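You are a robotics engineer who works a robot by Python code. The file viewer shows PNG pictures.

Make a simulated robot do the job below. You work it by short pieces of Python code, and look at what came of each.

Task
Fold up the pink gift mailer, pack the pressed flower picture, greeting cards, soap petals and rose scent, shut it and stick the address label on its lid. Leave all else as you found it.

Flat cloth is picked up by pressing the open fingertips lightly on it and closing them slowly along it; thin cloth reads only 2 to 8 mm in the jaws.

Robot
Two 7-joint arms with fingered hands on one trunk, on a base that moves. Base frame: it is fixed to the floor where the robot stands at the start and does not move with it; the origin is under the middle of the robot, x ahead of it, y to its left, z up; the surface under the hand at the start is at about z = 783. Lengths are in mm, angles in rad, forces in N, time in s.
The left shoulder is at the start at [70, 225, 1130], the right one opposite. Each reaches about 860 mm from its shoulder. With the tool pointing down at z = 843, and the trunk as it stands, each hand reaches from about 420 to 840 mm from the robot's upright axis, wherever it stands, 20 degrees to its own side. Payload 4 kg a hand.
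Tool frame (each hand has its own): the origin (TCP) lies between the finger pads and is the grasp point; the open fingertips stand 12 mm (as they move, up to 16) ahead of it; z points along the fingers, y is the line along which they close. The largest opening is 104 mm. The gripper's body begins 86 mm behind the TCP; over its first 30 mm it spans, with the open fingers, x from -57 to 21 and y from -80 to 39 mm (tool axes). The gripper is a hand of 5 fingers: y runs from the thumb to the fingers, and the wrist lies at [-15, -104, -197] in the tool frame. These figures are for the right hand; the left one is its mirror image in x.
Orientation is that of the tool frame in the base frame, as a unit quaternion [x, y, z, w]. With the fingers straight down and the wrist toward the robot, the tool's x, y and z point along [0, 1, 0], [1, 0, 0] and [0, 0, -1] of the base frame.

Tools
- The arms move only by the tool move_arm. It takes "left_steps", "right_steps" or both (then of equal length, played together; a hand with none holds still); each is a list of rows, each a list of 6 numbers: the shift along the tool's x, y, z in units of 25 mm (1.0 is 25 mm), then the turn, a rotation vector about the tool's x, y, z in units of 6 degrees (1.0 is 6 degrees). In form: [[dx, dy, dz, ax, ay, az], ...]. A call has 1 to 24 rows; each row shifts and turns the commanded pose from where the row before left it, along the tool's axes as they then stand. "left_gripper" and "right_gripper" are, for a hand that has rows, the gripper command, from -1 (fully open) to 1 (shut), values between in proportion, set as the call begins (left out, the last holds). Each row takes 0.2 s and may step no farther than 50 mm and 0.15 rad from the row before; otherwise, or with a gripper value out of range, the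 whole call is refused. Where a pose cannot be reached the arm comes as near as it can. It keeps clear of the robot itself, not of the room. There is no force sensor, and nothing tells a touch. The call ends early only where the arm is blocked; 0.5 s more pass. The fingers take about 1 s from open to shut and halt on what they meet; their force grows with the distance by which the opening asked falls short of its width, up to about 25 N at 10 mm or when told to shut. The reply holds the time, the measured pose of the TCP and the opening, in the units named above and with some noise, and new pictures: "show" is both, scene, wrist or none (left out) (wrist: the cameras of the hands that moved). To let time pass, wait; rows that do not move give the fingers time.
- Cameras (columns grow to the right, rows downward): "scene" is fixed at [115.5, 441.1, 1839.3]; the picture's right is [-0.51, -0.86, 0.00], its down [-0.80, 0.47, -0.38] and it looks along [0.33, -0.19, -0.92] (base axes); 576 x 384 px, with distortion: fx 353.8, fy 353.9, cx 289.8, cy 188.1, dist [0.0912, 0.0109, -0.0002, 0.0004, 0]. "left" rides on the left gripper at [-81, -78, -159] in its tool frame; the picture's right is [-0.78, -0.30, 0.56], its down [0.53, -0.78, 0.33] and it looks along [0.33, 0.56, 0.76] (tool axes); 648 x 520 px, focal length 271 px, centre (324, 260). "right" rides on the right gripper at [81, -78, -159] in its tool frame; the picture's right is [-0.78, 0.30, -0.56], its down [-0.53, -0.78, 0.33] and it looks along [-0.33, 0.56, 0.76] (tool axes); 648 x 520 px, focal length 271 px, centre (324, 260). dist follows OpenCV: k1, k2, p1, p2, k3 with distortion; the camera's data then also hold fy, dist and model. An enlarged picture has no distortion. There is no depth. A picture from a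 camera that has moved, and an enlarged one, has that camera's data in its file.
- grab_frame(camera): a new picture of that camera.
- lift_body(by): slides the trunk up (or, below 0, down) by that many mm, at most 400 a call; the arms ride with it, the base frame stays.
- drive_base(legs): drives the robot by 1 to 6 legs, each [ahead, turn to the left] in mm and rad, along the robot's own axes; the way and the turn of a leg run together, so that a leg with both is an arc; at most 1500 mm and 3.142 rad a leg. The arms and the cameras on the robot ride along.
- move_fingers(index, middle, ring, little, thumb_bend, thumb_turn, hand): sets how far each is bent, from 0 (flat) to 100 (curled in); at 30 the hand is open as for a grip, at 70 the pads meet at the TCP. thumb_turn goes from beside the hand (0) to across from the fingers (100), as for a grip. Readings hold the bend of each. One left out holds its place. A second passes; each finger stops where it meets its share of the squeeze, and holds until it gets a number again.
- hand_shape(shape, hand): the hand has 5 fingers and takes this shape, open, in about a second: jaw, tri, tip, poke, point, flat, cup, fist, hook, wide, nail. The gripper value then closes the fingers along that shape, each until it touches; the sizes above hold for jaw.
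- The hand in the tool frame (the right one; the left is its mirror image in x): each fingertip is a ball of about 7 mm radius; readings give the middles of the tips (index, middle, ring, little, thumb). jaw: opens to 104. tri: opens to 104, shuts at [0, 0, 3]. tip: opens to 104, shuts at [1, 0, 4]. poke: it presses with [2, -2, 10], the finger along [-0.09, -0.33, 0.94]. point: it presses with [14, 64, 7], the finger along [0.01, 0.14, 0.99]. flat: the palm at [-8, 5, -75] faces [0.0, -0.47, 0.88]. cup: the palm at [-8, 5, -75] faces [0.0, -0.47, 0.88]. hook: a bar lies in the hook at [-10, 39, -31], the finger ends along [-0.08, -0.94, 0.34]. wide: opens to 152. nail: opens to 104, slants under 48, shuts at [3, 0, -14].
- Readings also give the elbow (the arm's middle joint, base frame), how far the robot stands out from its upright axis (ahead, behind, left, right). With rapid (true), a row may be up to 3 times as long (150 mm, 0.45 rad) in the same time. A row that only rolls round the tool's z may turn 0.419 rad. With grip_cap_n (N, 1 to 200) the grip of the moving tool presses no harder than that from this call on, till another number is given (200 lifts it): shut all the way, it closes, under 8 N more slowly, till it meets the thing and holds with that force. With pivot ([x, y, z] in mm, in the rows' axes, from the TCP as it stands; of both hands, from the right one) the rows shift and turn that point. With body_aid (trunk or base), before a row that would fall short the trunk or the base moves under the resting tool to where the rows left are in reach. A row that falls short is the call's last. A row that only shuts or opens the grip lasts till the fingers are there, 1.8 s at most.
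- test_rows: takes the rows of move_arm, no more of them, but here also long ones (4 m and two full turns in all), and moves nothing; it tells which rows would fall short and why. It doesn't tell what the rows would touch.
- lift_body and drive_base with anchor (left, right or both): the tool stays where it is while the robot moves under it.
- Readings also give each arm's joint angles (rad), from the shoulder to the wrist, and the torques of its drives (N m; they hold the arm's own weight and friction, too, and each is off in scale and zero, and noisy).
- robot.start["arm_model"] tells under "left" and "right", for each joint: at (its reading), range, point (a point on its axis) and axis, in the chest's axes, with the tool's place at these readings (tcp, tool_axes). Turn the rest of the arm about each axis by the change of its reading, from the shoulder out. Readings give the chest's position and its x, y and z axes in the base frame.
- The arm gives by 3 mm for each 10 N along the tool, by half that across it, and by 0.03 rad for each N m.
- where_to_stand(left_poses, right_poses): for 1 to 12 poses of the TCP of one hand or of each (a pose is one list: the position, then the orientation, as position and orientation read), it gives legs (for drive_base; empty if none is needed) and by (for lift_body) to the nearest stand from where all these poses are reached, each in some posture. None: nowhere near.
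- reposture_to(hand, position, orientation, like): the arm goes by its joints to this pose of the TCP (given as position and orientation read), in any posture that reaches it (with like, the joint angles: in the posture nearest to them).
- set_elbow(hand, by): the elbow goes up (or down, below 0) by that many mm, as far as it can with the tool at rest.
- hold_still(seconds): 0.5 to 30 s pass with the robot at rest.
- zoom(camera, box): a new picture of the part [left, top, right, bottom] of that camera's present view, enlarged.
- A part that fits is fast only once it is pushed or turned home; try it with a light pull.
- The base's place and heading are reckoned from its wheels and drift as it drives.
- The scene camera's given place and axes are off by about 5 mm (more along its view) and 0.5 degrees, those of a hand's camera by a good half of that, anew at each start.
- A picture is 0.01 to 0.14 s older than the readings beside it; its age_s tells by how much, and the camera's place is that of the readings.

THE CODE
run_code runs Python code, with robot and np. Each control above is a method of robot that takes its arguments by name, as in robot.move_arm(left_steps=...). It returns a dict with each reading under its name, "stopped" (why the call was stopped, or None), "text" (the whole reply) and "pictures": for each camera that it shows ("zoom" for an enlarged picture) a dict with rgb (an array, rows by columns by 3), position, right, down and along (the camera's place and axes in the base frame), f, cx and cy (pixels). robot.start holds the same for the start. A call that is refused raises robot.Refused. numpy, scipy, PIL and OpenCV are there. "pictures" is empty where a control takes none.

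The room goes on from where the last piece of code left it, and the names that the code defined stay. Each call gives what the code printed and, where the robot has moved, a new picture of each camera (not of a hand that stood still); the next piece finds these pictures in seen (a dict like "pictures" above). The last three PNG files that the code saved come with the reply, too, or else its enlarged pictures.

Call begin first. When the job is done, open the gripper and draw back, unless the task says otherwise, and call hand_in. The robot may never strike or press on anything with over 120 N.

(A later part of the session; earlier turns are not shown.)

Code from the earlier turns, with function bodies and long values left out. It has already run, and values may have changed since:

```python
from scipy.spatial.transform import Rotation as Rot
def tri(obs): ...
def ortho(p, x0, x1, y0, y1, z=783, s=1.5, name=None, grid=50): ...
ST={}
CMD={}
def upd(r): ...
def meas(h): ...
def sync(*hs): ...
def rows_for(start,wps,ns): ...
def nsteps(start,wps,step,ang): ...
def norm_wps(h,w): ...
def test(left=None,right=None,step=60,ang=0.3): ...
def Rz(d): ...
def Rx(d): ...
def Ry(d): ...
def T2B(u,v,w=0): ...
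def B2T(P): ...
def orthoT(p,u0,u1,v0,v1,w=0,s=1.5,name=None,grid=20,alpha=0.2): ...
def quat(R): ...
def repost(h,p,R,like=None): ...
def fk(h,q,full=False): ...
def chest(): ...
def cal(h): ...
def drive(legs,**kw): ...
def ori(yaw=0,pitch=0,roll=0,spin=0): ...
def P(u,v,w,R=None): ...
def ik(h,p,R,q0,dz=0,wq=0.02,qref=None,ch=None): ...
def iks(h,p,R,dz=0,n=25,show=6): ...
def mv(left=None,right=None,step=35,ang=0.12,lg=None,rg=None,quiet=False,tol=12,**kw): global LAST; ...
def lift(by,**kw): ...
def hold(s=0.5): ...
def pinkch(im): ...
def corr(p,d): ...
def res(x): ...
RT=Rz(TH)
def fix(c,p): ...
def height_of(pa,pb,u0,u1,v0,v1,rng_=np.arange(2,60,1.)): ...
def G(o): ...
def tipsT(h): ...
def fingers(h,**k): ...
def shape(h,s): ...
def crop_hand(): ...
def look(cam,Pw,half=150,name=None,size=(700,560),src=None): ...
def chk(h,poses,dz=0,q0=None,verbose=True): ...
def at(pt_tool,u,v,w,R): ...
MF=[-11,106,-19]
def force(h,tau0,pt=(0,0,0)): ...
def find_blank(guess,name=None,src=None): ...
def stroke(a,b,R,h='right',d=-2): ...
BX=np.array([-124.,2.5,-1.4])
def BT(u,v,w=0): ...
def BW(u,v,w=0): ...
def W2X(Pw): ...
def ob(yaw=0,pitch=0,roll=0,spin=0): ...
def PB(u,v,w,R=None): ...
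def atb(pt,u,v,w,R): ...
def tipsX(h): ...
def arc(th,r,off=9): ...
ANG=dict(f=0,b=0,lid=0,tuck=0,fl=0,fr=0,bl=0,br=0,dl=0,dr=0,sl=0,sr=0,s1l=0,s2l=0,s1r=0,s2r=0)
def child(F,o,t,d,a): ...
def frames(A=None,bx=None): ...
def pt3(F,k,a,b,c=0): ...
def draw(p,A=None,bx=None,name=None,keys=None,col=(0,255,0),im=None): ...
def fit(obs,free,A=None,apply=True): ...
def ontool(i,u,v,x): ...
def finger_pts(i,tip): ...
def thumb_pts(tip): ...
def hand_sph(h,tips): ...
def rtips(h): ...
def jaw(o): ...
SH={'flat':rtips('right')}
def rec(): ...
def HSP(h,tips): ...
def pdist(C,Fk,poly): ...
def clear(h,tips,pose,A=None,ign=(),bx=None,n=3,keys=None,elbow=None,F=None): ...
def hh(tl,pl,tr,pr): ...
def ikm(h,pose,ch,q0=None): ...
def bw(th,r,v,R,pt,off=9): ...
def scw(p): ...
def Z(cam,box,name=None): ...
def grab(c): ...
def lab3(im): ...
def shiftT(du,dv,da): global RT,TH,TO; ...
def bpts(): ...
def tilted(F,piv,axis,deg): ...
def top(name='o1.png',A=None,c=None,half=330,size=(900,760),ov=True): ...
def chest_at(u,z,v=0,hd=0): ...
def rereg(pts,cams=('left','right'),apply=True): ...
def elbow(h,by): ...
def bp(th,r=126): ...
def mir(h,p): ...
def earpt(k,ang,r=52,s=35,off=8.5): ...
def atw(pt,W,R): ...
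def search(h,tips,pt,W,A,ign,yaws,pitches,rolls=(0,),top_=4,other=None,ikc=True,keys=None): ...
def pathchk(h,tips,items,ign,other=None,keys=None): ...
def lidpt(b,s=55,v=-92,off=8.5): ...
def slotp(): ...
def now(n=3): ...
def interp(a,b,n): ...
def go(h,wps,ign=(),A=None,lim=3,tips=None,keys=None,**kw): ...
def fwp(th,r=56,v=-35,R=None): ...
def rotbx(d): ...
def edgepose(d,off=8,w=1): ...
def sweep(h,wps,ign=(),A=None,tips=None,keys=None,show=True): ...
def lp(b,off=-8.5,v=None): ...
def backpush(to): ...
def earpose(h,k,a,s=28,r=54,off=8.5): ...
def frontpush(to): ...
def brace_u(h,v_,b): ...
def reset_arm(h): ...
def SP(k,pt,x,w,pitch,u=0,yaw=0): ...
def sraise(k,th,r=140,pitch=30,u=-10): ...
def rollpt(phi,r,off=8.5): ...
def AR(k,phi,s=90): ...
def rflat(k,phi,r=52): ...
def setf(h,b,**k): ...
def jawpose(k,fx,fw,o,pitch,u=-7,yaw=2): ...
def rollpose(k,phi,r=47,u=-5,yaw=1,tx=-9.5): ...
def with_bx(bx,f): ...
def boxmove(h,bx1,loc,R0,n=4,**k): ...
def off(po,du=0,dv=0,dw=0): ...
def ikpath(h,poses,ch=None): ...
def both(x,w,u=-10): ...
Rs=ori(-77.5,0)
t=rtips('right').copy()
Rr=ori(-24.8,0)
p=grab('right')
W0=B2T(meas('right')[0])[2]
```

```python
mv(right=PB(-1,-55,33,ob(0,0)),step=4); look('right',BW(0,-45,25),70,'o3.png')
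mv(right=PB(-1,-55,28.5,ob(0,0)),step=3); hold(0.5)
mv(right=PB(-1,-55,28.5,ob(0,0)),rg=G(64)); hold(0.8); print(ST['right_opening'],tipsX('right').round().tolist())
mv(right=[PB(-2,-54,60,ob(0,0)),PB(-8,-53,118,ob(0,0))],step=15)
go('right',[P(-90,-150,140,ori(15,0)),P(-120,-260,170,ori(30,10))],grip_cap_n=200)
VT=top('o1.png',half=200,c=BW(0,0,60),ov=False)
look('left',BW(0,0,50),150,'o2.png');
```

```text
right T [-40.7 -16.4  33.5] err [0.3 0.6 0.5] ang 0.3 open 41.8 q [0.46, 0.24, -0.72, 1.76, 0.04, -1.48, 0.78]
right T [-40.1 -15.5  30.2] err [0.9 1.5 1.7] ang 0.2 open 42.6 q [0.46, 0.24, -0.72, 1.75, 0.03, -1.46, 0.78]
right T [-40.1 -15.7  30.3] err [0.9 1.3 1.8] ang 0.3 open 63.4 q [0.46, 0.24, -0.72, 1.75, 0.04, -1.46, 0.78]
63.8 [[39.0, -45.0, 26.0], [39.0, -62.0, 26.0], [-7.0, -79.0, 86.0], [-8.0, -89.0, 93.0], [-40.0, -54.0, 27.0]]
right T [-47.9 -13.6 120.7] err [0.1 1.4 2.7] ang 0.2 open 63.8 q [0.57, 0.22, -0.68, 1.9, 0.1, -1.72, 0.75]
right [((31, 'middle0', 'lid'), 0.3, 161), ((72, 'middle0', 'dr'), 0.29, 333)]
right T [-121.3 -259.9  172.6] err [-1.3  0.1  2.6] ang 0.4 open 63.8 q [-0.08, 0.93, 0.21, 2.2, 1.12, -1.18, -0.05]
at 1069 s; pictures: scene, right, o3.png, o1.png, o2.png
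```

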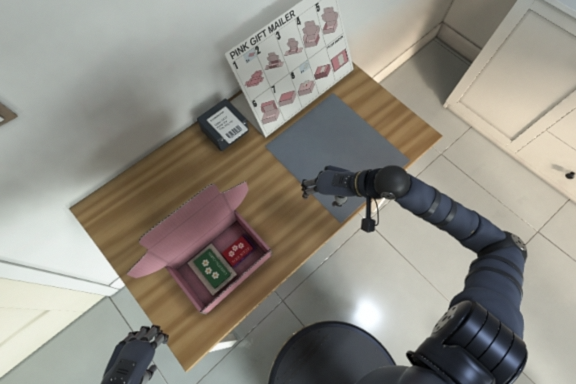

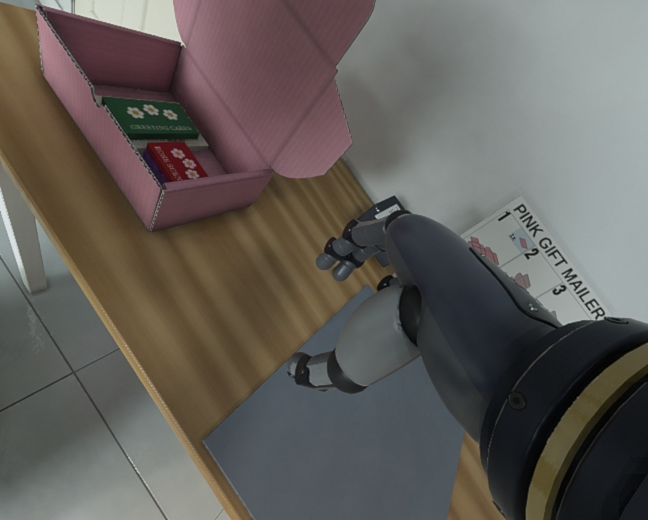

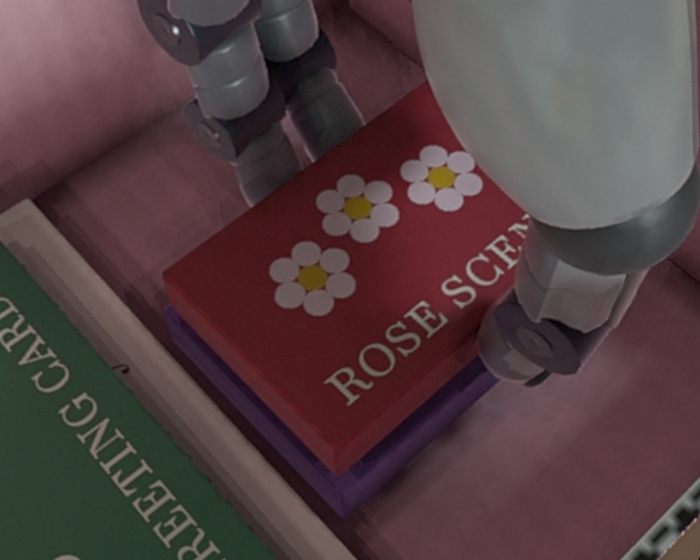

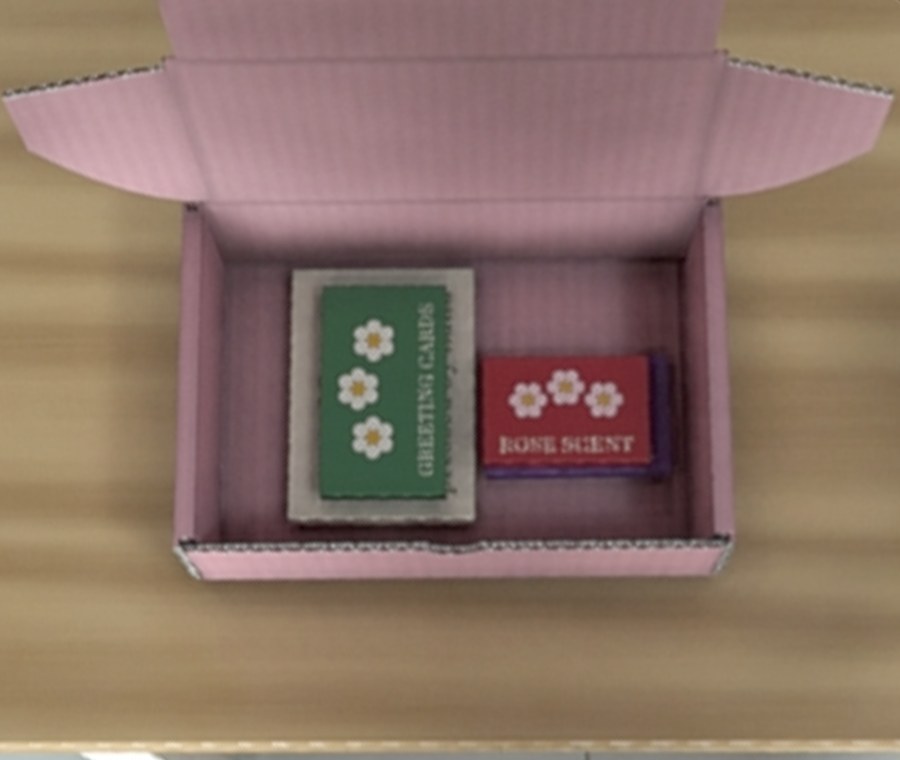

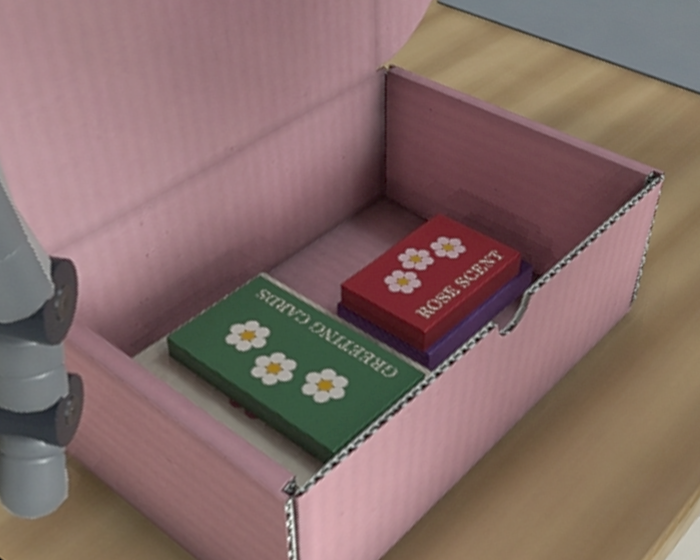

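```python
fit([(VT,199,579,'base',-77.5,119),(VT,715,574,'base',-77.5,-119),(VT,174,547,'sl',78,-78),(VT,734,541,'sr',78,-78),(VT,164,59,'lid',150,107),(VT,725,54,'lid',150,-107),(VT,2,95,'dl',70.5,122),(VT,895,95,'dr',70.5,122)],['U','V','Y','b','dl','dr'])
def flatR(k,pd,yi,roll=0):
    sg=1 if k=='l' else -1; a,b=np.radians(pd),np.radians(yi)
    f=np.array([np.cos(a)*np.cos(b),-sg*np.cos(a)*np.sin(b),-np.sin(a)]); n=np.array([-np.sin(b),-sg*np.cos(b),0])
    if roll:
        ax=np.cross(f,n); r=Rot.from_rotvec(ax*np.radians(roll)); f=r.apply(f); n=r.apply(n)
    M=RT@Rz(BX[2]); f=M@f; n=M@n
    y=0.883*f-0.469*n; z=0.469*f+0.883*n; y/=np.linalg.norm(y); z/=np.linalg.norm(z)
    return np.c_[np.cross(y,z),y,z],f,n
HN={'l':'left','r':'right'}
def dustpose(k,th,dl=0,pd=35,yi=18,se=114,d=9,gap=0):
    R,f,n=flatR(k,pd,yi); F=frames({'d'+k:th,'lid':dl})
    if th<=72 and dl==0: tip=pt3(F,'d'+k,70.5,se,-1)+d*f-(7.3+gap)*n
    else: tip=pt3(F,'d'+k,70.5-d*np.cos(np.radians(35)),se-d*np.sin(np.radians(35)),-8.3-gap)
    return atw(mir(HN[k],MF),tip,R)
steps=[(3,0,35),(20,0,35),(45,0,35),(70,0,35),(93,0,35),(93,20,42),(93,35,52),(93,52,62)]
for k in 'lr':
    print(k)
    for th,dl,pd in steps:
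        po=dustpose(k,th,dl,pd); r=ikm(HN[k],po,chest(),ST[HN[k]+'_joint angles'])
        print(th,dl,W2X(po[0]+po[1]@mir(HN[k],MF)).round(),round(r[0],2),np.round(r[1],2).tolist(),clear(HN[k],SH['flat'],po,{'dl':th,'dr':th,'lid':dl},ign=[('middle','d'+k)],n=2))
```

```text
{'U': -40.1, 'V': 36.6, 'Y': 0.4, 'b': 88.3, 'dl': 1.2, 'dr': 5.0} res [-0.7 -1.2 -0.  -0.9  3.2  0.6 -2.9  1.4  2.   0.8 -0.1 -1.1 -4.5 -0.1  2.7  0.1]
l
3 0 [ 89. 182. 188.] 0.58 [0.43, 0.48, -0.17, 1.93, 1.08, -1.28, 1.47] [(6, 'ring2', 'dl'), (66, 'index2', 'lid')]
20 0 [ 69. 178. 189.] 0.5 [0.38, 0.51, -0.16, 2.01, 1.07, -1.28, 1.51] [(7, 'ring2', 'dl'), (62, 'index2', 'lid')]
45 0 [ 43. 162. 190.] 0.39 [0.33, 0.49, -0.16, 2.12, 1.02, -1.29, 1.57] [(7, 'ring2', 'dl'), (56, 'index2', 'lid')]
70 0 [ 26. 137. 190.] 0.32 [0.3, 0.4, -0.17, 2.19, 0.93, -1.36, 1.6] [(4, 'index2', 'dl'), (51, 'index2', 'lid')]
93 0 [ 19. 112. 190.] 0.29 [0.29, 0.29, -0.18, 2.22, 0.83, -1.42, 1.6] [(3, 'index2', 'dl'), (51, 'index2', 'lid')]
93 20 [-15. 112. 163.] 0.24 [0.25, 0.27, -0.18, 2.27, 0.8, -1.55, 1.66] [(-3, 'index2', 'dl'), (39, 'thumb2', 'tuck')]
93 35 [-34. 112. 135.] 0.25 [0.29, 0.19, -0.18, 2.23, 0.77, -1.75, 1.7] [(-5, 'index2', 'dl'), (10, 'thumb1', 'tuck')]
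93 52 [-45. 112. 100.] 0.1 [0.32, 0.09, -0.17, 2.13, 0.7, -1.91, 1.7] [(-6, 'index2', 'dl'), (-4, 'thumb2', 'lid')]
r
3 0 [  89. -182.  188.] 0.53 [0.35, 0.52, -0.05, 1.98, 1.1, -1.3, 1.46] [(6, 'ring2', 'dr'), (66, 'index2', 'lid')]
20 0 [  69. -178.  189.] 0.46 [0.3, 0.53, -0.03, 2.06, 1.09, -1.3, 1.5] [(7, 'ring2', 'dr'), (62, 'index2', 'lid')]
45 0 [  43. -162.  190.] 0.35 [0.24, 0.51, -0.03, 2.16, 1.04, -1.32, 1.55] [(7, 'ring2', 'dr'), (56, 'index2', 'lid')]
70 0 [  26. -137.  190.] 0.28 [0.22, 0.44, -0.06, 2.24, 0.95, -1.36, 1.6] [(4, 'index2', 'dr'), (51, 'index2', 'lid')]
93 0 [  19. -112.  190.] 0.24 [0.23, 0.36, -0.1, 2.27, 0.86, -1.4, 1.62] [(3, 'index2', 'dr'), (51, 'index2', 'lid')]
93 20 [ -15. -112.  163.] 0.19 [0.19, 0.36, -0.11, 2.32, 0.85, -1.52, 1.69] [(-3, 'index2', 'dr'), (39, 'thumb2', 'tuck')]
93 35 [ -34. -112.  135.] 0.23 [0.25, 0.28, -0.12, 2.28, 0.83, -1.72, 1.75] [(-5, 'index2', 'dr'), (10, 'thumb1', 'tuck')]
93 52 [ -45. -112.  100.] 0.16 [0.29, 0.24, -0.15, 2.18, 0.8, -1.85, 1.78] [(-6, 'index2', 'dr'), (-4, 'thumb2', 'lid')]
at 1069 s; pictures: none, as the robot has not moved
```

```python
def dustpose(k,th,dl=0,pd=35,yi=8,roll=12,se=114,d=9,gap=0):
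    R,f,n=flatR(k,pd,yi,roll); F=frames({'d'+k:th,'lid':dl})
    if th<=72 and dl==0: tip=pt3(F,'d'+k,70.5,se,-1)+d*f-(7.3+gap)*n
    else: tip=pt3(F,'d'+k,70.5-d*np.cos(np.radians(35)),se-d*np.sin(np.radians(35)),-8.3-gap)
    return atw(mir(HN[k],MF),tip,R)
steps=[(3,0,35,8,12),(45,0,35,8,12),(93,0,35,8,12),(93,20,42,4,15),(93,35,48,2,18),(93,52,55,0,20)]
c,C=chest()
for dz in (0,90):
  for k in 'lr':
    print(k,dz)
    for th,dl,pd,yi,ro in steps:
        po=dustpose(k,th,dl,pd,yi,ro); r=ikm(HN[k],po,(c+[0,0,dz],C),ST[HN[k]+'_joint angles'])
        print(th,dl,round(r[0],2),np.round(r[1],2).tolist(),clear(HN[k],SH['flat'],po,{'dl':th,'dr':th,'lid':dl},ign=[('middle','d'+k)],n=3) if dz==0 and k=='l' else '')
```

```text
l 0
3 0 0.62 [0.41, 0.52, -0.16, 1.9, 1.2, -1.2, 1.48] [(5, 'ring2', 'dl'), (68, 'middle2', 'lid'), (74, 'index2', 'tuck')]
45 0 0.43 [0.3, 0.55, -0.16, 2.08, 1.15, -1.18, 1.59] [(6, 'ring2', 'dl'), (58, 'index2', 'lid'), (63, 'index2', 'tuck')]
93 0 0.32 [0.27, 0.38, -0.18, 2.19, 0.96, -1.28, 1.66] [(4, 'index2', 'dl'), (51, 'index2', 'lid'), (53, 'index2', 'tuck')]
93 20 0.26 [0.2, 0.36, -0.16, 2.25, 0.94, -1.36, 1.76] [(1, 'index2', 'dl'), (40, 'index2', 'lid'), (42, 'thumb2', 'tuck')]
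93 35 0.28 [0.17, 0.43, -0.19, 2.24, 1.01, -1.33, 1.83] [(2, 'index2', 'dl'), (25, 'thumb2', 'tuck'), (27, 'thumb2', 'lid')]
93 52 0.34 [0.15, 0.43, -0.2, 2.18, 1.05, -1.34, 1.87] [(2, 'index2', 'dl'), (7, 'ring2', 's1l'), (7, 'ring2', 's2l')]
r 0
3 0 0.57 [0.33, 0.55, -0.03, 1.94, 1.21, -1.23, 1.47] 
45 0 0.39 [0.21, 0.54, -0.01, 2.13, 1.16, -1.23, 1.56] 
93 0 0.27 [0.2, 0.41, -0.07, 2.24, 0.98, -1.29, 1.66] 
93 20 0.21 [0.13, 0.4, -0.06, 2.3, 0.97, -1.36, 1.76] 
93 35 0.23 [0.09, 0.43, -0.06, 2.28, 1.03, -1.36, 1.8] 
93 52 0.29 [0.06, 0.42, -0.06, 2.22, 1.06, -1.38, 1.83] 
l 90
3 0 0.74 [0.27, 0.46, -0.16, 1.77, 1.2, -1.06, 1.25] 
45 0 0.56 [0.14, 0.5, -0.18, 1.96, 1.15, -1.02, 1.36] 
93 0 0.45 [0.09, 0.37, -0.21, 2.06, 0.96, -1.07, 1.44] 
93 20 0.4 [0.02, 0.35, -0.19, 2.11, 0.93, -1.14, 1.53] 
93 35 0.43 [0.0, 0.38, -0.2, 2.08, 0.98, -1.15, 1.58] 
93 52 0.51 [0.0, 0.37, -0.21, 2.01, 1.02, -1.18, 1.61] 
r 90
3 0 0.7 [0.19, 0.47, -0.03, 1.82, 1.21, -1.1, 1.23] 
45 0 0.52 [0.05, 0.47, -0.02, 2.0, 1.15, -1.08, 1.32] 
93 0 0.41 [0.01, 0.36, -0.08, 2.11, 0.97, -1.1, 1.4] 
93 20 0.36 [-0.06, 0.33, -0.06, 2.15, 0.94, -1.17, 1.5] 
93 35 0.39 [-0.08, 0.35, -0.07, 2.12, 1.0, -1.19, 1.54] 
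93 52 0.47 [-0.08, 0.34, -0.07, 2.05, 1.02, -1.22, 1.57]
at 1069 s; pictures: none, as the robot has not moved
```

```python
lift(90,anchor='both')
mv(left=P(-150,310,190,ori(-55,5)),quiet=True)
shape('left','flat'); shape('right','flat'); hold(1.2)
AL=dustpose('l',1.5,gap=70); AR_=dustpose('r',4,gap=70)
sweep('left',[off(AL,-70,20,20),AL]); sweep('right',[off(AR_,-70,-20,20),AR_])
ikpath('left',interp(CMD['left'],off(AL,-70,20,20),6)); ikpath('right',interp(CMD['right'],off(AR_,-70,-20,20),6))
```

```text
chest [-195.6, 381.4, 1289.9] None
left [((77, 'middle2', 'dl'), 0.54, 415), ((67, 'ring2', 'dl'), 0.73, 492)]
right [((90, 'middle2', 'dr'), 0.44, 414), ((68, 'ring2', 'dr'), 0.68, 454)]
[0.66, 1.26, -0.92, 1.9, 1.76, -0.76, -0.35] 0.0 0.61
[0.65, 1.24, -0.91, 1.83, 1.9, -0.76, -0.16] 0.0 0.69
[0.64, 1.23, -0.9, 1.78, 2.01, -0.72, 0.05] 0.0 0.73
[0.63, 1.23, -0.91, 1.77, 2.1, -0.65, 0.29] 0.0 0.75
[0.62, 1.24, -0.95, 1.79, 2.16, -0.54, 0.56] 0.0 0.7
[0.66, 1.26, -1.03, 1.84, 2.17, -0.41, 0.9] 0.0 0.67
[-0.11, 0.79, 0.13, 2.03, 1.12, -1.1, -0.0] 0.0 0.48
[-0.04, 0.76, 0.14, 1.97, 1.21, -1.18, 0.2] 0.0 0.54
[0.0, 0.71, 0.17, 1.92, 1.29, -1.22, 0.41] 0.0 0.6
[0.02, 0.67, 0.19, 1.88, 1.35, -1.25, 0.63] 0.0 0.63
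[0.03, 0.61, 0.22, 1.87, 1.39, -1.25, 0.86] 0.0 0.64
[0.02, 0.55, 0.24, 1.89, 1.4, -1.23, 1.12] 0.0 0.63
at 1075 s; pictures: scene, right, left
```

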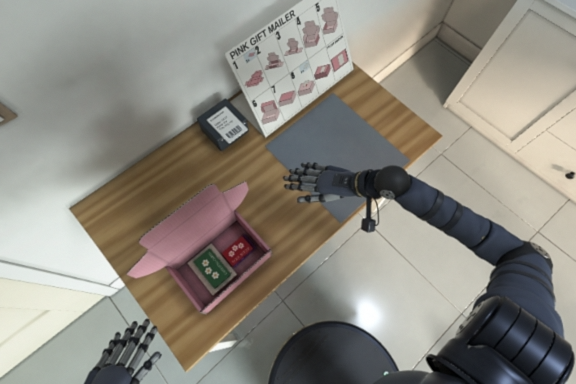

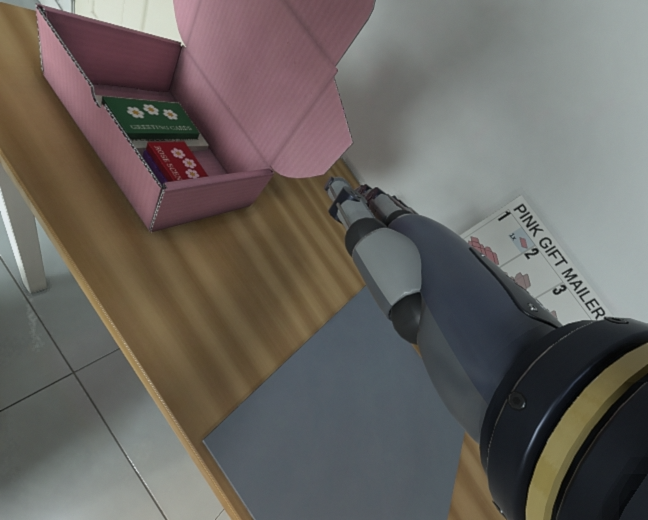

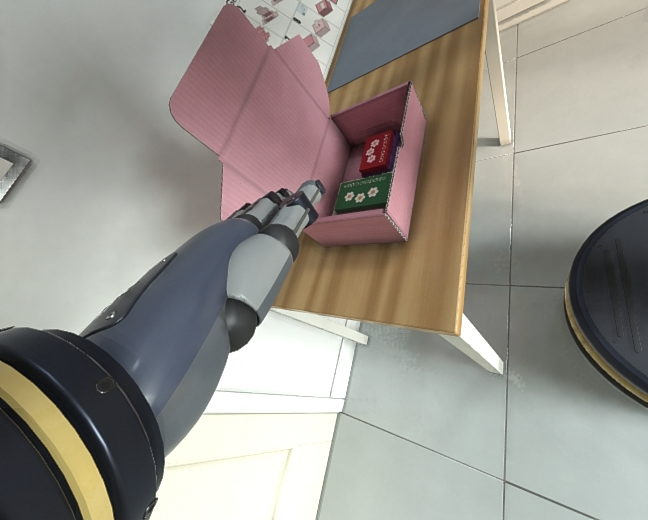

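```python
mv(left=[off(AL,-70,20,20),AL],right=[off(AR_,-70,-20,20),AR_])
print(B2T(ST['left_elbow']),B2T(ST['right_elbow']))
elbow('left',-150)
mv(left=dustpose('l',1.5,gap=12),right=dustpose('r',4,gap=12),step=15); hold(0.5)
print(tipsX('left').round().tolist(),tipsX('right').round().tolist())
top('o1.png',half=260,c=BW(50,0,150))
look('left',BW(80,175,180),80,'o2.png'); look('right',BW(80,-175,180),80,'o3.png');
```

```text
left T [ -9.4 248.3 242. ] err [-1.3  0.7 -1.4] ang 0.2 open 0.0 q [0.75, 1.02, -1.03, 1.58, 2.05, -0.5, 0.95]
right T [  -9.6 -173.9  244.6] err [-1.   0.1  1.1] ang 0.4 open 0.0 q [0.24, 0.49, 0.09, 1.64, 1.33, -1.2, 1.05]
[-404.2  543.2  378.9] [-417.5 -342.6  236.5]
left [0.32, 0.46, -0.02, 1.59, 1.31, -1.17, 1.05] [-423.8  412.   235. ]
left T [-25.3 193.5 250.5] err [0.2 0.7 0.1] ang 0.2 open 0.0 q [0.28, 0.4, -0.08, 1.74, 1.18, -1.15, 1.19]
right T [ -28.4 -117.8  253.4] err [-1.9  1.5  3. ] ang 0.3 open 0.0 q [0.19, 0.44, 0.03, 1.8, 1.21, -1.16, 1.2]
[[100.0, 196.0, 210.0], [94.0, 195.0, 186.0], [75.0, 199.0, 175.0], [41.0, 206.0, 171.0], [81.0, 209.0, 259.0]] [[93.0, -193.0, 212.0], [89.0, -192.0, 189.0], [68.0, -197.0, 176.0], [37.0, -207.0, 172.0], [75.0, -207.0, 261.0]]
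at 1083 s; pictures: scene, right, left, o1.png, o2.png, o3.png
```

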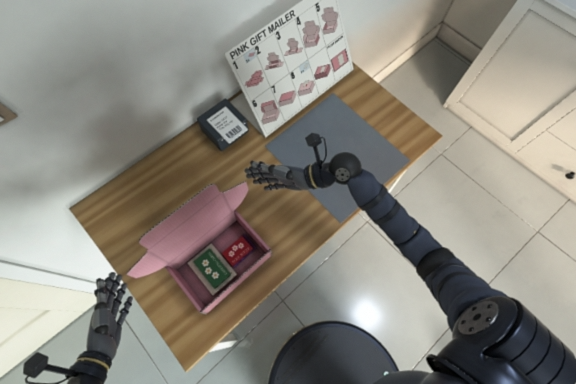

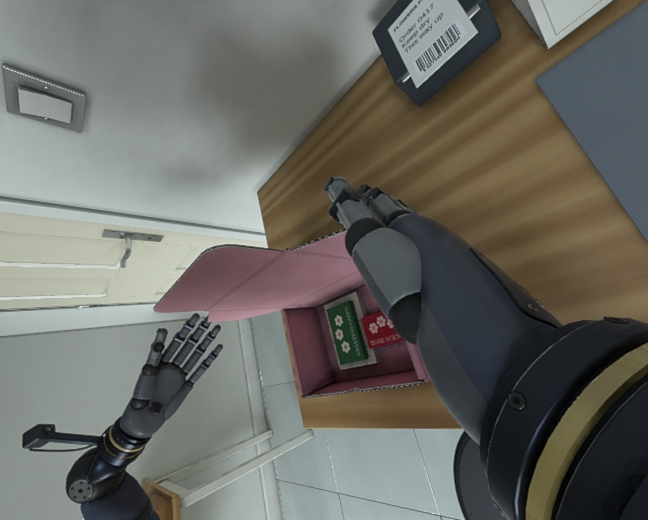

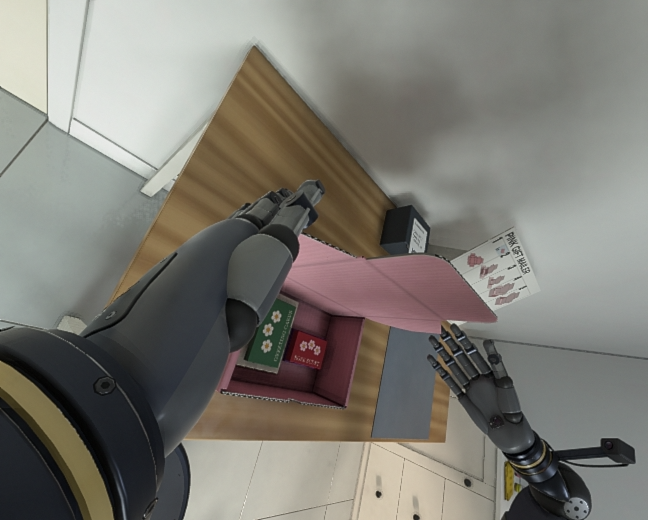

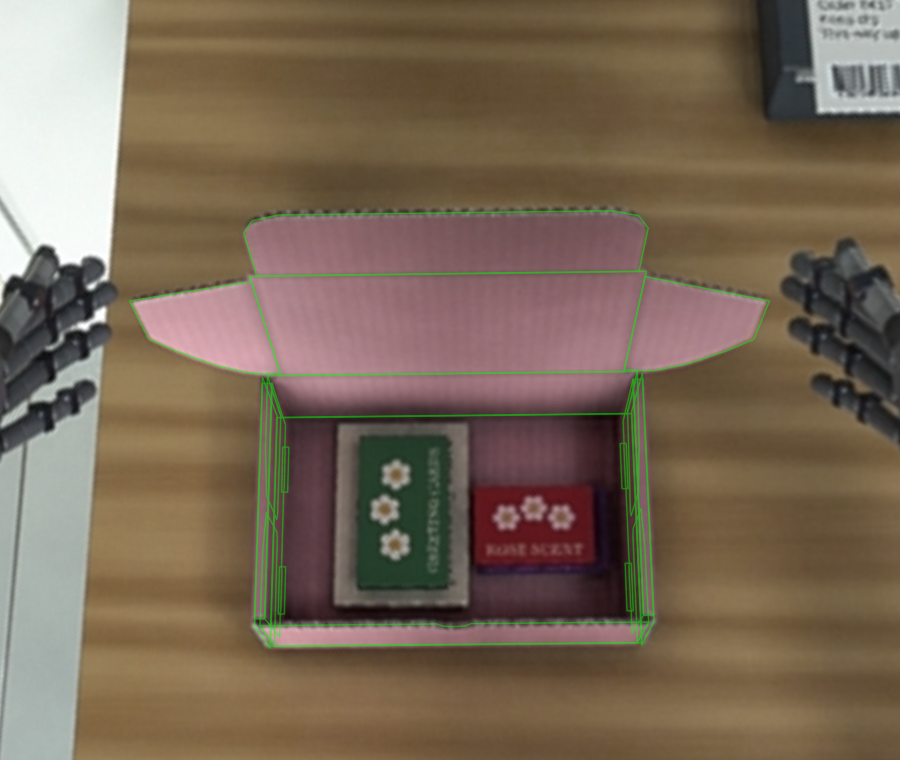

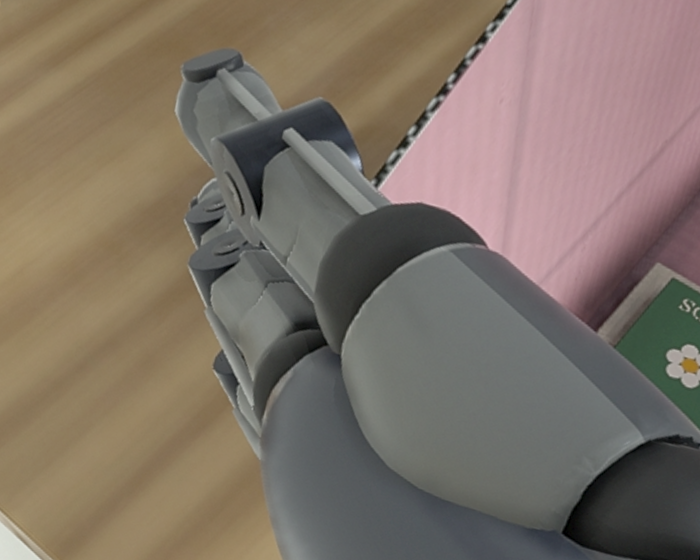

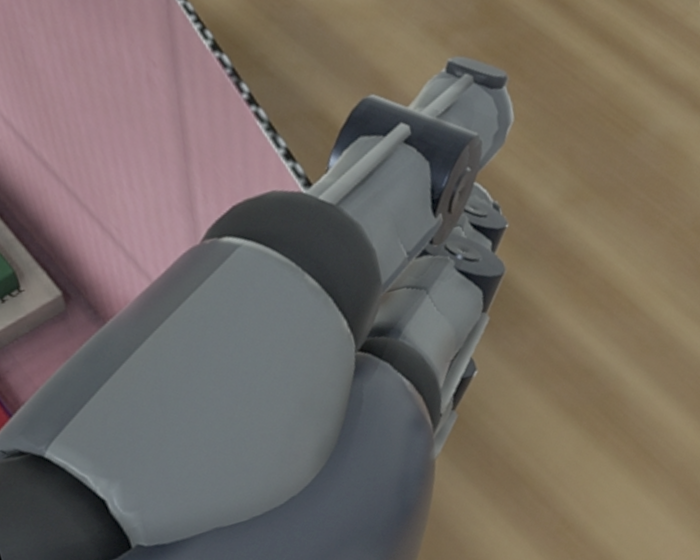

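```python
def dboth(seq,**kw):
    return mv(left=[dustpose('l',*s[0],**s[1]) for s in seq],right=[dustpose('r',*s[0],**s[1]) for s in seq],**kw)
mv(left=dustpose('l',2.5,gap=-1.5),right=dustpose('r',5,gap=-1.5),step=4); hold(0.5)
print(tipsX('left')[1].round(1),tipsX('right')[1].round(1))
look('right',BW(80,175,180),70,'o2.png'); look('left',BW(80,-175,180),70,'o3.png')
dboth([((th,),dict(gap=-1.5)) for th in (10,15,20,25,30)],step=5)
top('o1.png',A={'dl':30,'dr':30},half=260,c=BW(50,0,150));
```

```text
left T [-30.6 181.2 252.3] err [0.2 1.2 0.3] ang 0.2 open 0.0 q [0.26, 0.38, -0.09, 1.77, 1.15, -1.14, 1.22]
right T [ -32.4 -105.3  252.5] err [-0.4  1.2  0.4] ang 0.3 open 0.0 q [0.18, 0.42, 0.0, 1.83, 1.18, -1.15, 1.23]
[ 88.6 181.9 188. ] [  85.3 -179.1  188.5]
left T [-62.2 173.4 253.2] err [0.7 2.6 0.2] ang 0.9 open 0.0 q [0.17, 0.39, -0.08, 1.9, 1.11, -1.14, 1.28]
right T [-62.5 -98.6 253.7] err [-1.2 -0.7  0.7] ang 0.4 open 0.0 q [0.09, 0.41, 0.03, 1.95, 1.14, -1.16, 1.26]
at 1087 s; pictures: scene, right, left, o2.png, o3.png, o1.png
```

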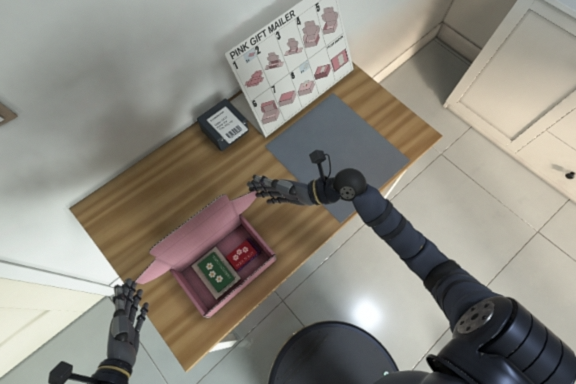

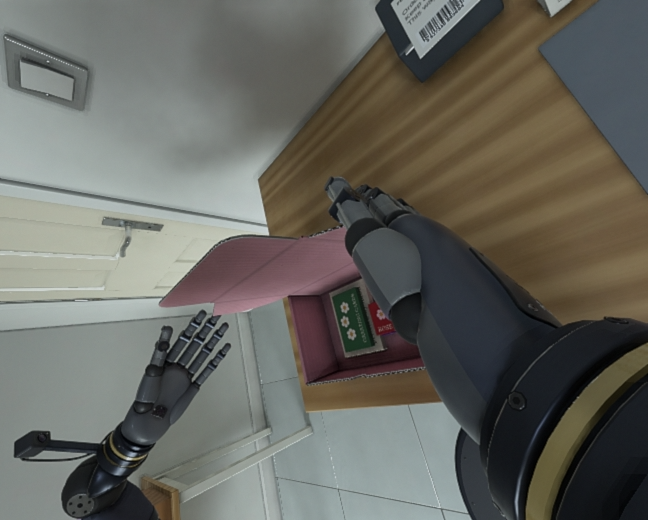

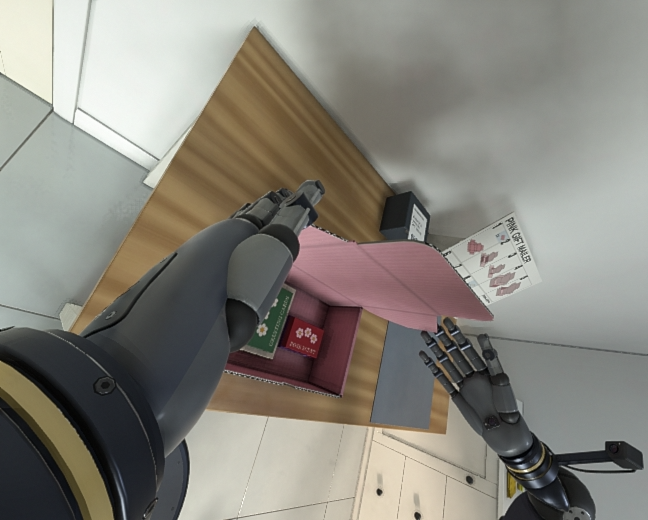

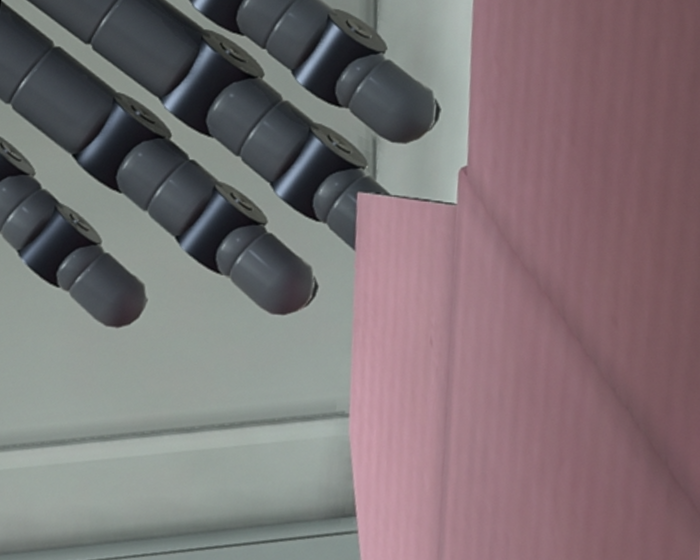

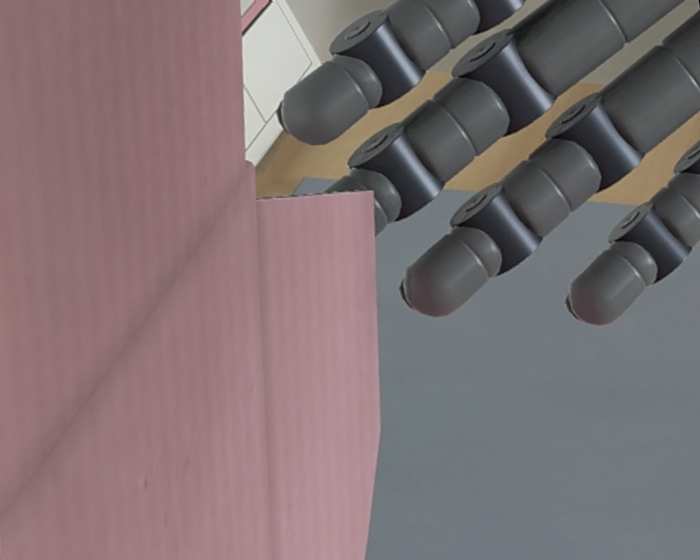

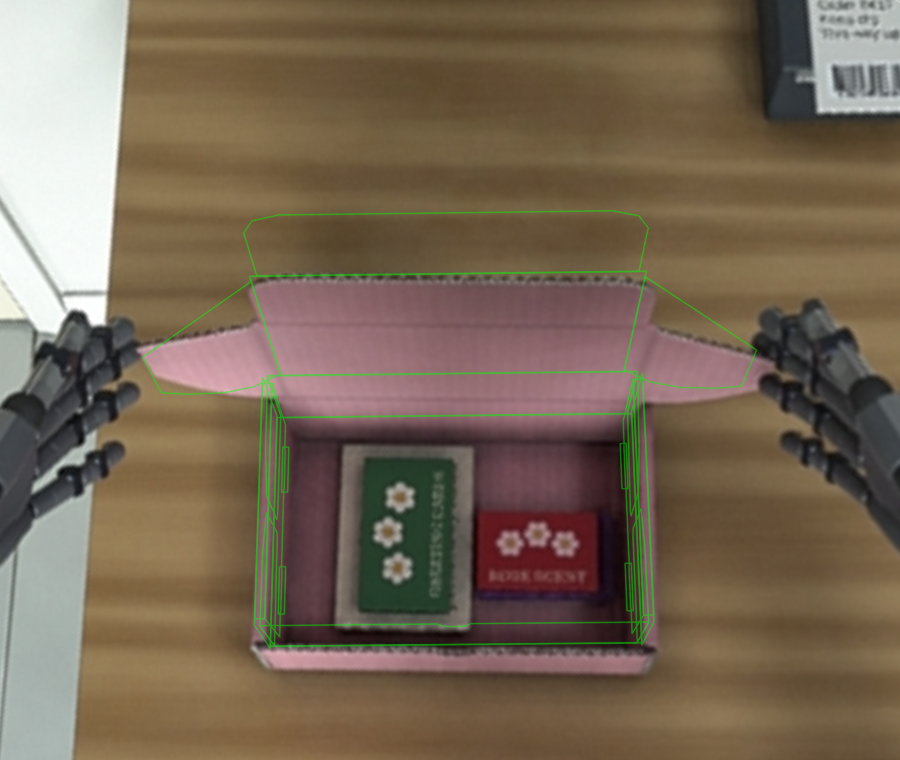

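```python
print(ST['left_fingertips'],ST['right_fingertips'],ST['left_bend'],ST['right_bend'])
print(tipsT('left').round().tolist(),tipsT('right').round().tolist())
VT=top('o1.png',half=200,c=BW(30,0,150),ov=False)
look('right',BW(55,170,180),70,'o2.png'); look('left',BW(55,-170,180),70,'o3.png');
```

```text
[[-11.8, 97.1, -23.7], [10.9, 106.2, -20.1], [31.7, 97.1, -23.2], [55.0, 72.8, -32.5], [-40.2, 57.3, -46.8]] [[10.1, 96.0, -24.1], [-11.3, 106.7, -19.7], [-32.3, 98.2, -23.5], [-55.5, 75.2, -36.1], [39.6, 56.7, -47.1]] [0.0, 0.0, 0.0, 3.0, 32.0, 0.0] [0.0, 0.0, 0.0, 0.0, 70.0, 0.0]
[[21.0, 213.0, 214.0], [16.0, 213.0, 189.0], [-3.0, 216.0, 178.0], [-37.0, 223.0, 174.0], [2.0, 226.0, 263.0]] [[20.0, -137.0, 213.0], [17.0, -136.0, 189.0], [-3.0, -141.0, 177.0], [-36.0, -151.0, 173.0], [2.0, -151.0, 262.0]]
at 1087 s; pictures: o1.png, o2.png, o3.png
```

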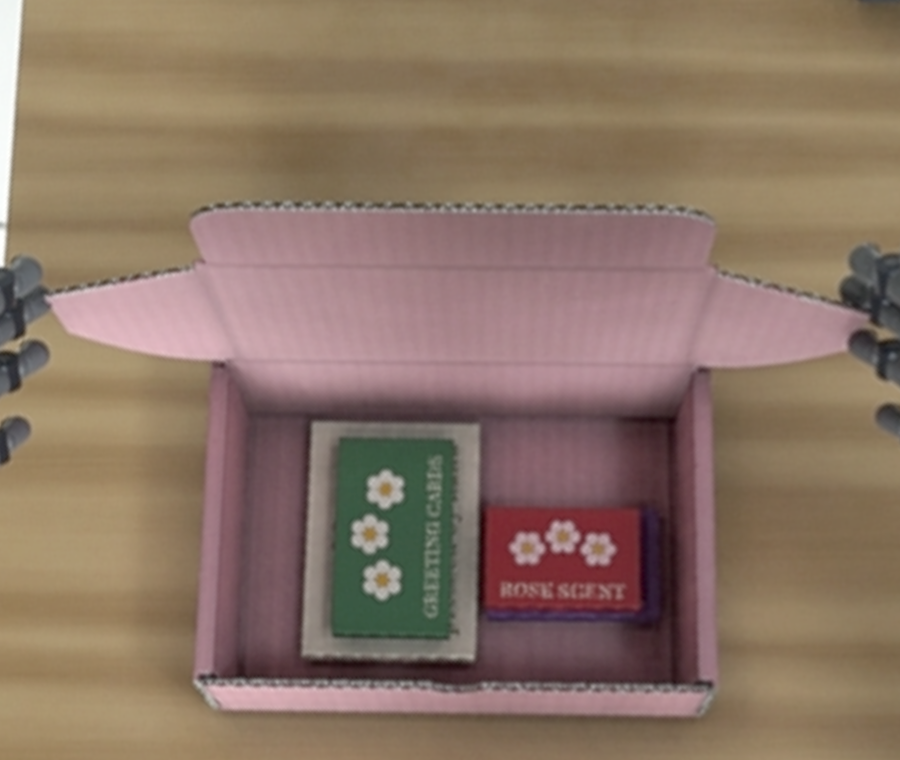

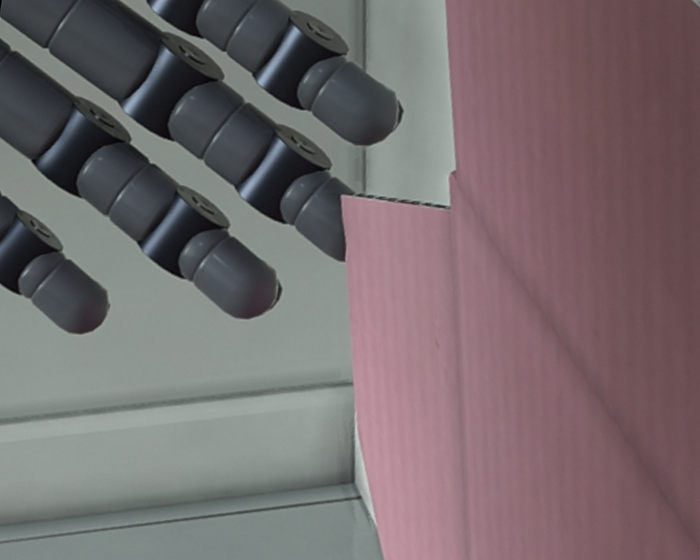

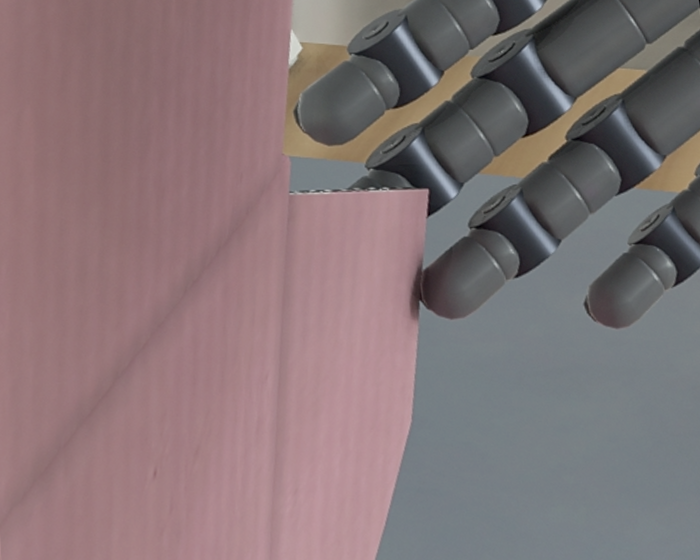

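```python
def fitbox(v,pts,free,extra=[]):
    names=[('base',-77.5,119),('base',-77.5,-119),('sl',78,-78),('sr',78,-78),('lid',150,107),('lid',150,-107),('dl',70.5,122),('dr',70.5,122)]
    fit([(v,*p,*n) for p,n in zip(pts,names) if p is not None]+extra,free)
fitbox(VT,[(217,712),(697,716),(193,678),(717,684),(196,264),(714,267),(45,297),(868,317)],['U','V','Y','lid','dl','dr'])
F=frames(); print([B2T(pt3(F,k,70.5,114,-1)).round(1) for k in ('dl','dr')])
print(tipsX('left')[:3].round(1).tolist(),tipsX('right')[:3].round(1).tolist(),[W2X(pt3(F,k,70.5,114,-1)).round(1) for k in ('dl','dr')])
print(ST['left_joint torques'],ST['right_joint torques'])
```

```text
{'U': -55.6, 'V': 34.7, 'Y': -0.8, 'lid': 5.2, 'dl': 5.6, 'dr': 10.7} res [-0.7 -4.3  1.9 -2.8  3.8  3.3 -3.1  3.1 -0.4 -0.9  0.  -0.2 -5.5  0.2  4.2  0.7]
[array([ 13.1, 211. , 192.7]), array([   1.8, -142.6,  192.3])]
[[74.3, 179.7, 213.7], [69.2, 179.6, 189.5], [49.6, 182.4, 177.9]] [[77.7, -170.8, 212.9], [74.6, -170.1, 188.8], [55.4, -174.5, 176.9]] [array([ 66.2, 177.3, 192.7]), array([  59.9, -176.5,  192.3])]
[9.33, 2.33, 2.12, 6.82, 1.23, 0.27, 0.0] [8.44, 4.09, 1.32, 6.34, 1.17, 0.98, -0.22]
at 1087 s; pictures: none, as the robot has not moved
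```

```python
mv(left=off(CMD['left'],8,22,0),right=off(CMD['right'],8,-22,0),step=8); hold(0.7)
VT=top('o1.png',half=220,c=BW(30,0,150),ov=False)
```

```text
left T [-54.1 196.  252. ] err [ 0.5  3.4 -1. ] ang 0.4 open 0.0 q [0.19, 0.42, -0.05, 1.85, 1.18, -1.15, 1.22]
right T [ -54.3 -119.   253.7] err [-0.7  1.   0.7] ang 0.3 open 0.0 q [0.11, 0.44, 0.06, 1.89, 1.22, -1.17, 1.21]
at 1089 s; pictures: scene, right, left, o1.png
```

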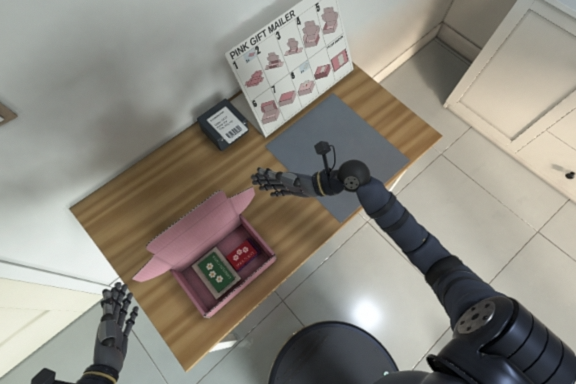

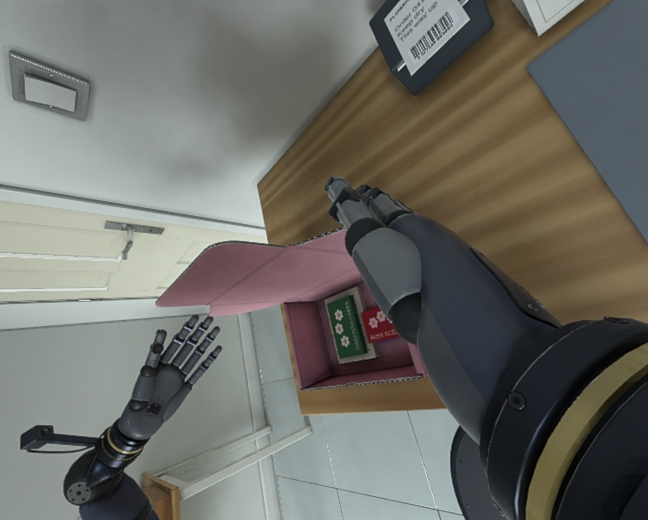

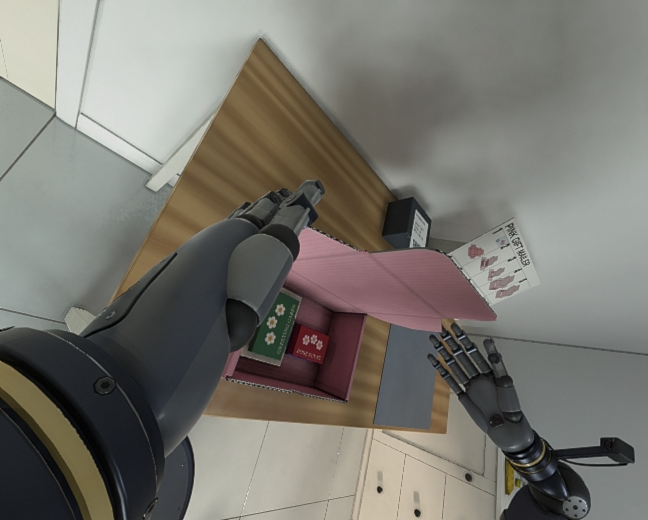

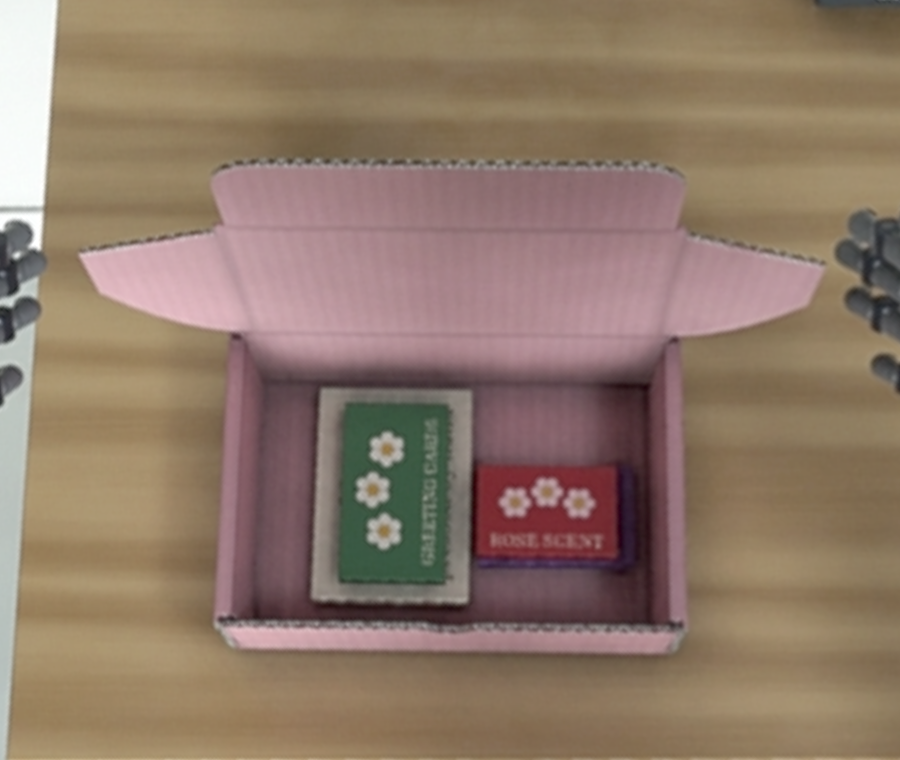

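```python
fitbox(VT,[(236,650),(670,654),(214,622),(688,627),(216,227),(686,229),(79,253),(826,265)],['U','V','Y','lid','dl','dr'])
sync()
def edgepose(k,th,lid=None,pd=12,yi=4,roll=4,se=93,d=17,gap=0,du=0):
    R,f,n=flatR(k,pd,yi,roll); F=frames({'d'+k:th,'lid':ANG['lid'] if lid is None else lid})
    tip=pt3(F,'d'+k,70.5,se,-1)+d*f-(7.3+gap)*n+RT@Rz(BX[2])@np.array([du,0,0.])
    return atw(mir(HN[k],MF),tip,R)
for k in 'lr':
    print(k); ikpath(HN[k],[edgepose(k,th) for th in (3,45,90)])
print(clear('left',SH['flat'],edgepose('l',90),{'dl':90,'dr':90},ign=[('middle','dl')],n=4))
mv(left=edgepose('l',ANG['dl'],gap=22),right=edgepose('r',ANG['dr'],gap=22),step=15); hold(0.5); sync()
mv(left=edgepose('l',ANG['dl'],gap=5),right=edgepose('r',ANG['dr'],gap=5),step=8); hold(0.5)
F=frames(); print(tipsX('left')[:3].round(1).tolist(),tipsX('right')[:3].round(1).tolist(),[W2X(pt3(F,k,70.5,93,-1)).round(1) for k in ('dl','dr')])
top('o1.png',half=230,c=BW(30,0,150))
look('right',BW(80,175,170),70,'o2.png'); look('left',BW(80,-175,170),70,'o3.png');
```

```text
{'U': -56.7, 'V': 34.0, 'Y': -0.7, 'lid': 1.5, 'dl': 2.2, 'dr': 5.2} res [-0.7 -2.2  1.  -1.9  3.8  2.2 -3.3  1.7  0.8 -0.6 -1.   0.3 -3.8 -0.1  3.4  0.2]
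l
[-0.03, 0.23, -0.09, 1.79, 1.21, -0.61, 0.68] 0.0 0.63
[-0.18, 0.2, -0.09, 1.93, 1.14, -0.59, 0.71] 0.0 0.58
[-0.24, 0.08, -0.15, 1.99, 0.97, -0.58, 0.74] 0.0 0.48
r
[-0.13, 0.22, 0.03, 1.86, 1.21, -0.61, 0.68] 0.0 0.62
[-0.27, 0.18, 0.02, 1.99, 1.15, -0.58, 0.69] 0.0 0.52
[-0.32, 0.05, -0.05, 2.05, 0.99, -0.57, 0.71] 0.0 0.45
[(-1, 'index2', 'dl'), (45, 'middle2', 'lid'), (46, 'little2', 's1l'), (46, 'little2', 'sl')]
left T [-45.1 179.5 198.1] err [ 0.5 -4.2  0.5] ang 0.1 open 0.0 q [-0.02, 0.24, -0.04, 1.76, 1.27, -0.64, 0.64]
right T [ -52.6 -116.3  196.9] err [ 0.4 -0.6 -0.7] ang 0.4 open 0.0 q [-0.13, 0.23, 0.09, 1.85, 1.27, -0.65, 0.64]
left T [-47.2 168.1 197.8] err [ 0.9  1.2 -0.1] ang 0.2 open 0.0 q [-0.03, 0.22, -0.06, 1.78, 1.23, -0.63, 0.66]
right T [-56.  -97.9 198.9] err [-0.8  0.9  1. ] ang 0.2 open 0.0 q [-0.14, 0.22, 0.04, 1.87, 1.21, -0.62, 0.69]
[[91.7, 189.9, 192.6], [96.3, 190.2, 168.2], [82.7, 190.1, 150.1]] [[84.7, -187.1, 192.3], [90.8, -186.6, 169.3], [76.4, -188.2, 150.5]] [array([ 77.6, 177.5, 172.3]), array([  73.9, -177.3,  172.3])]
at 1093 s; pictures: scene, right, left, o1.png, o2.png, o3.png
```

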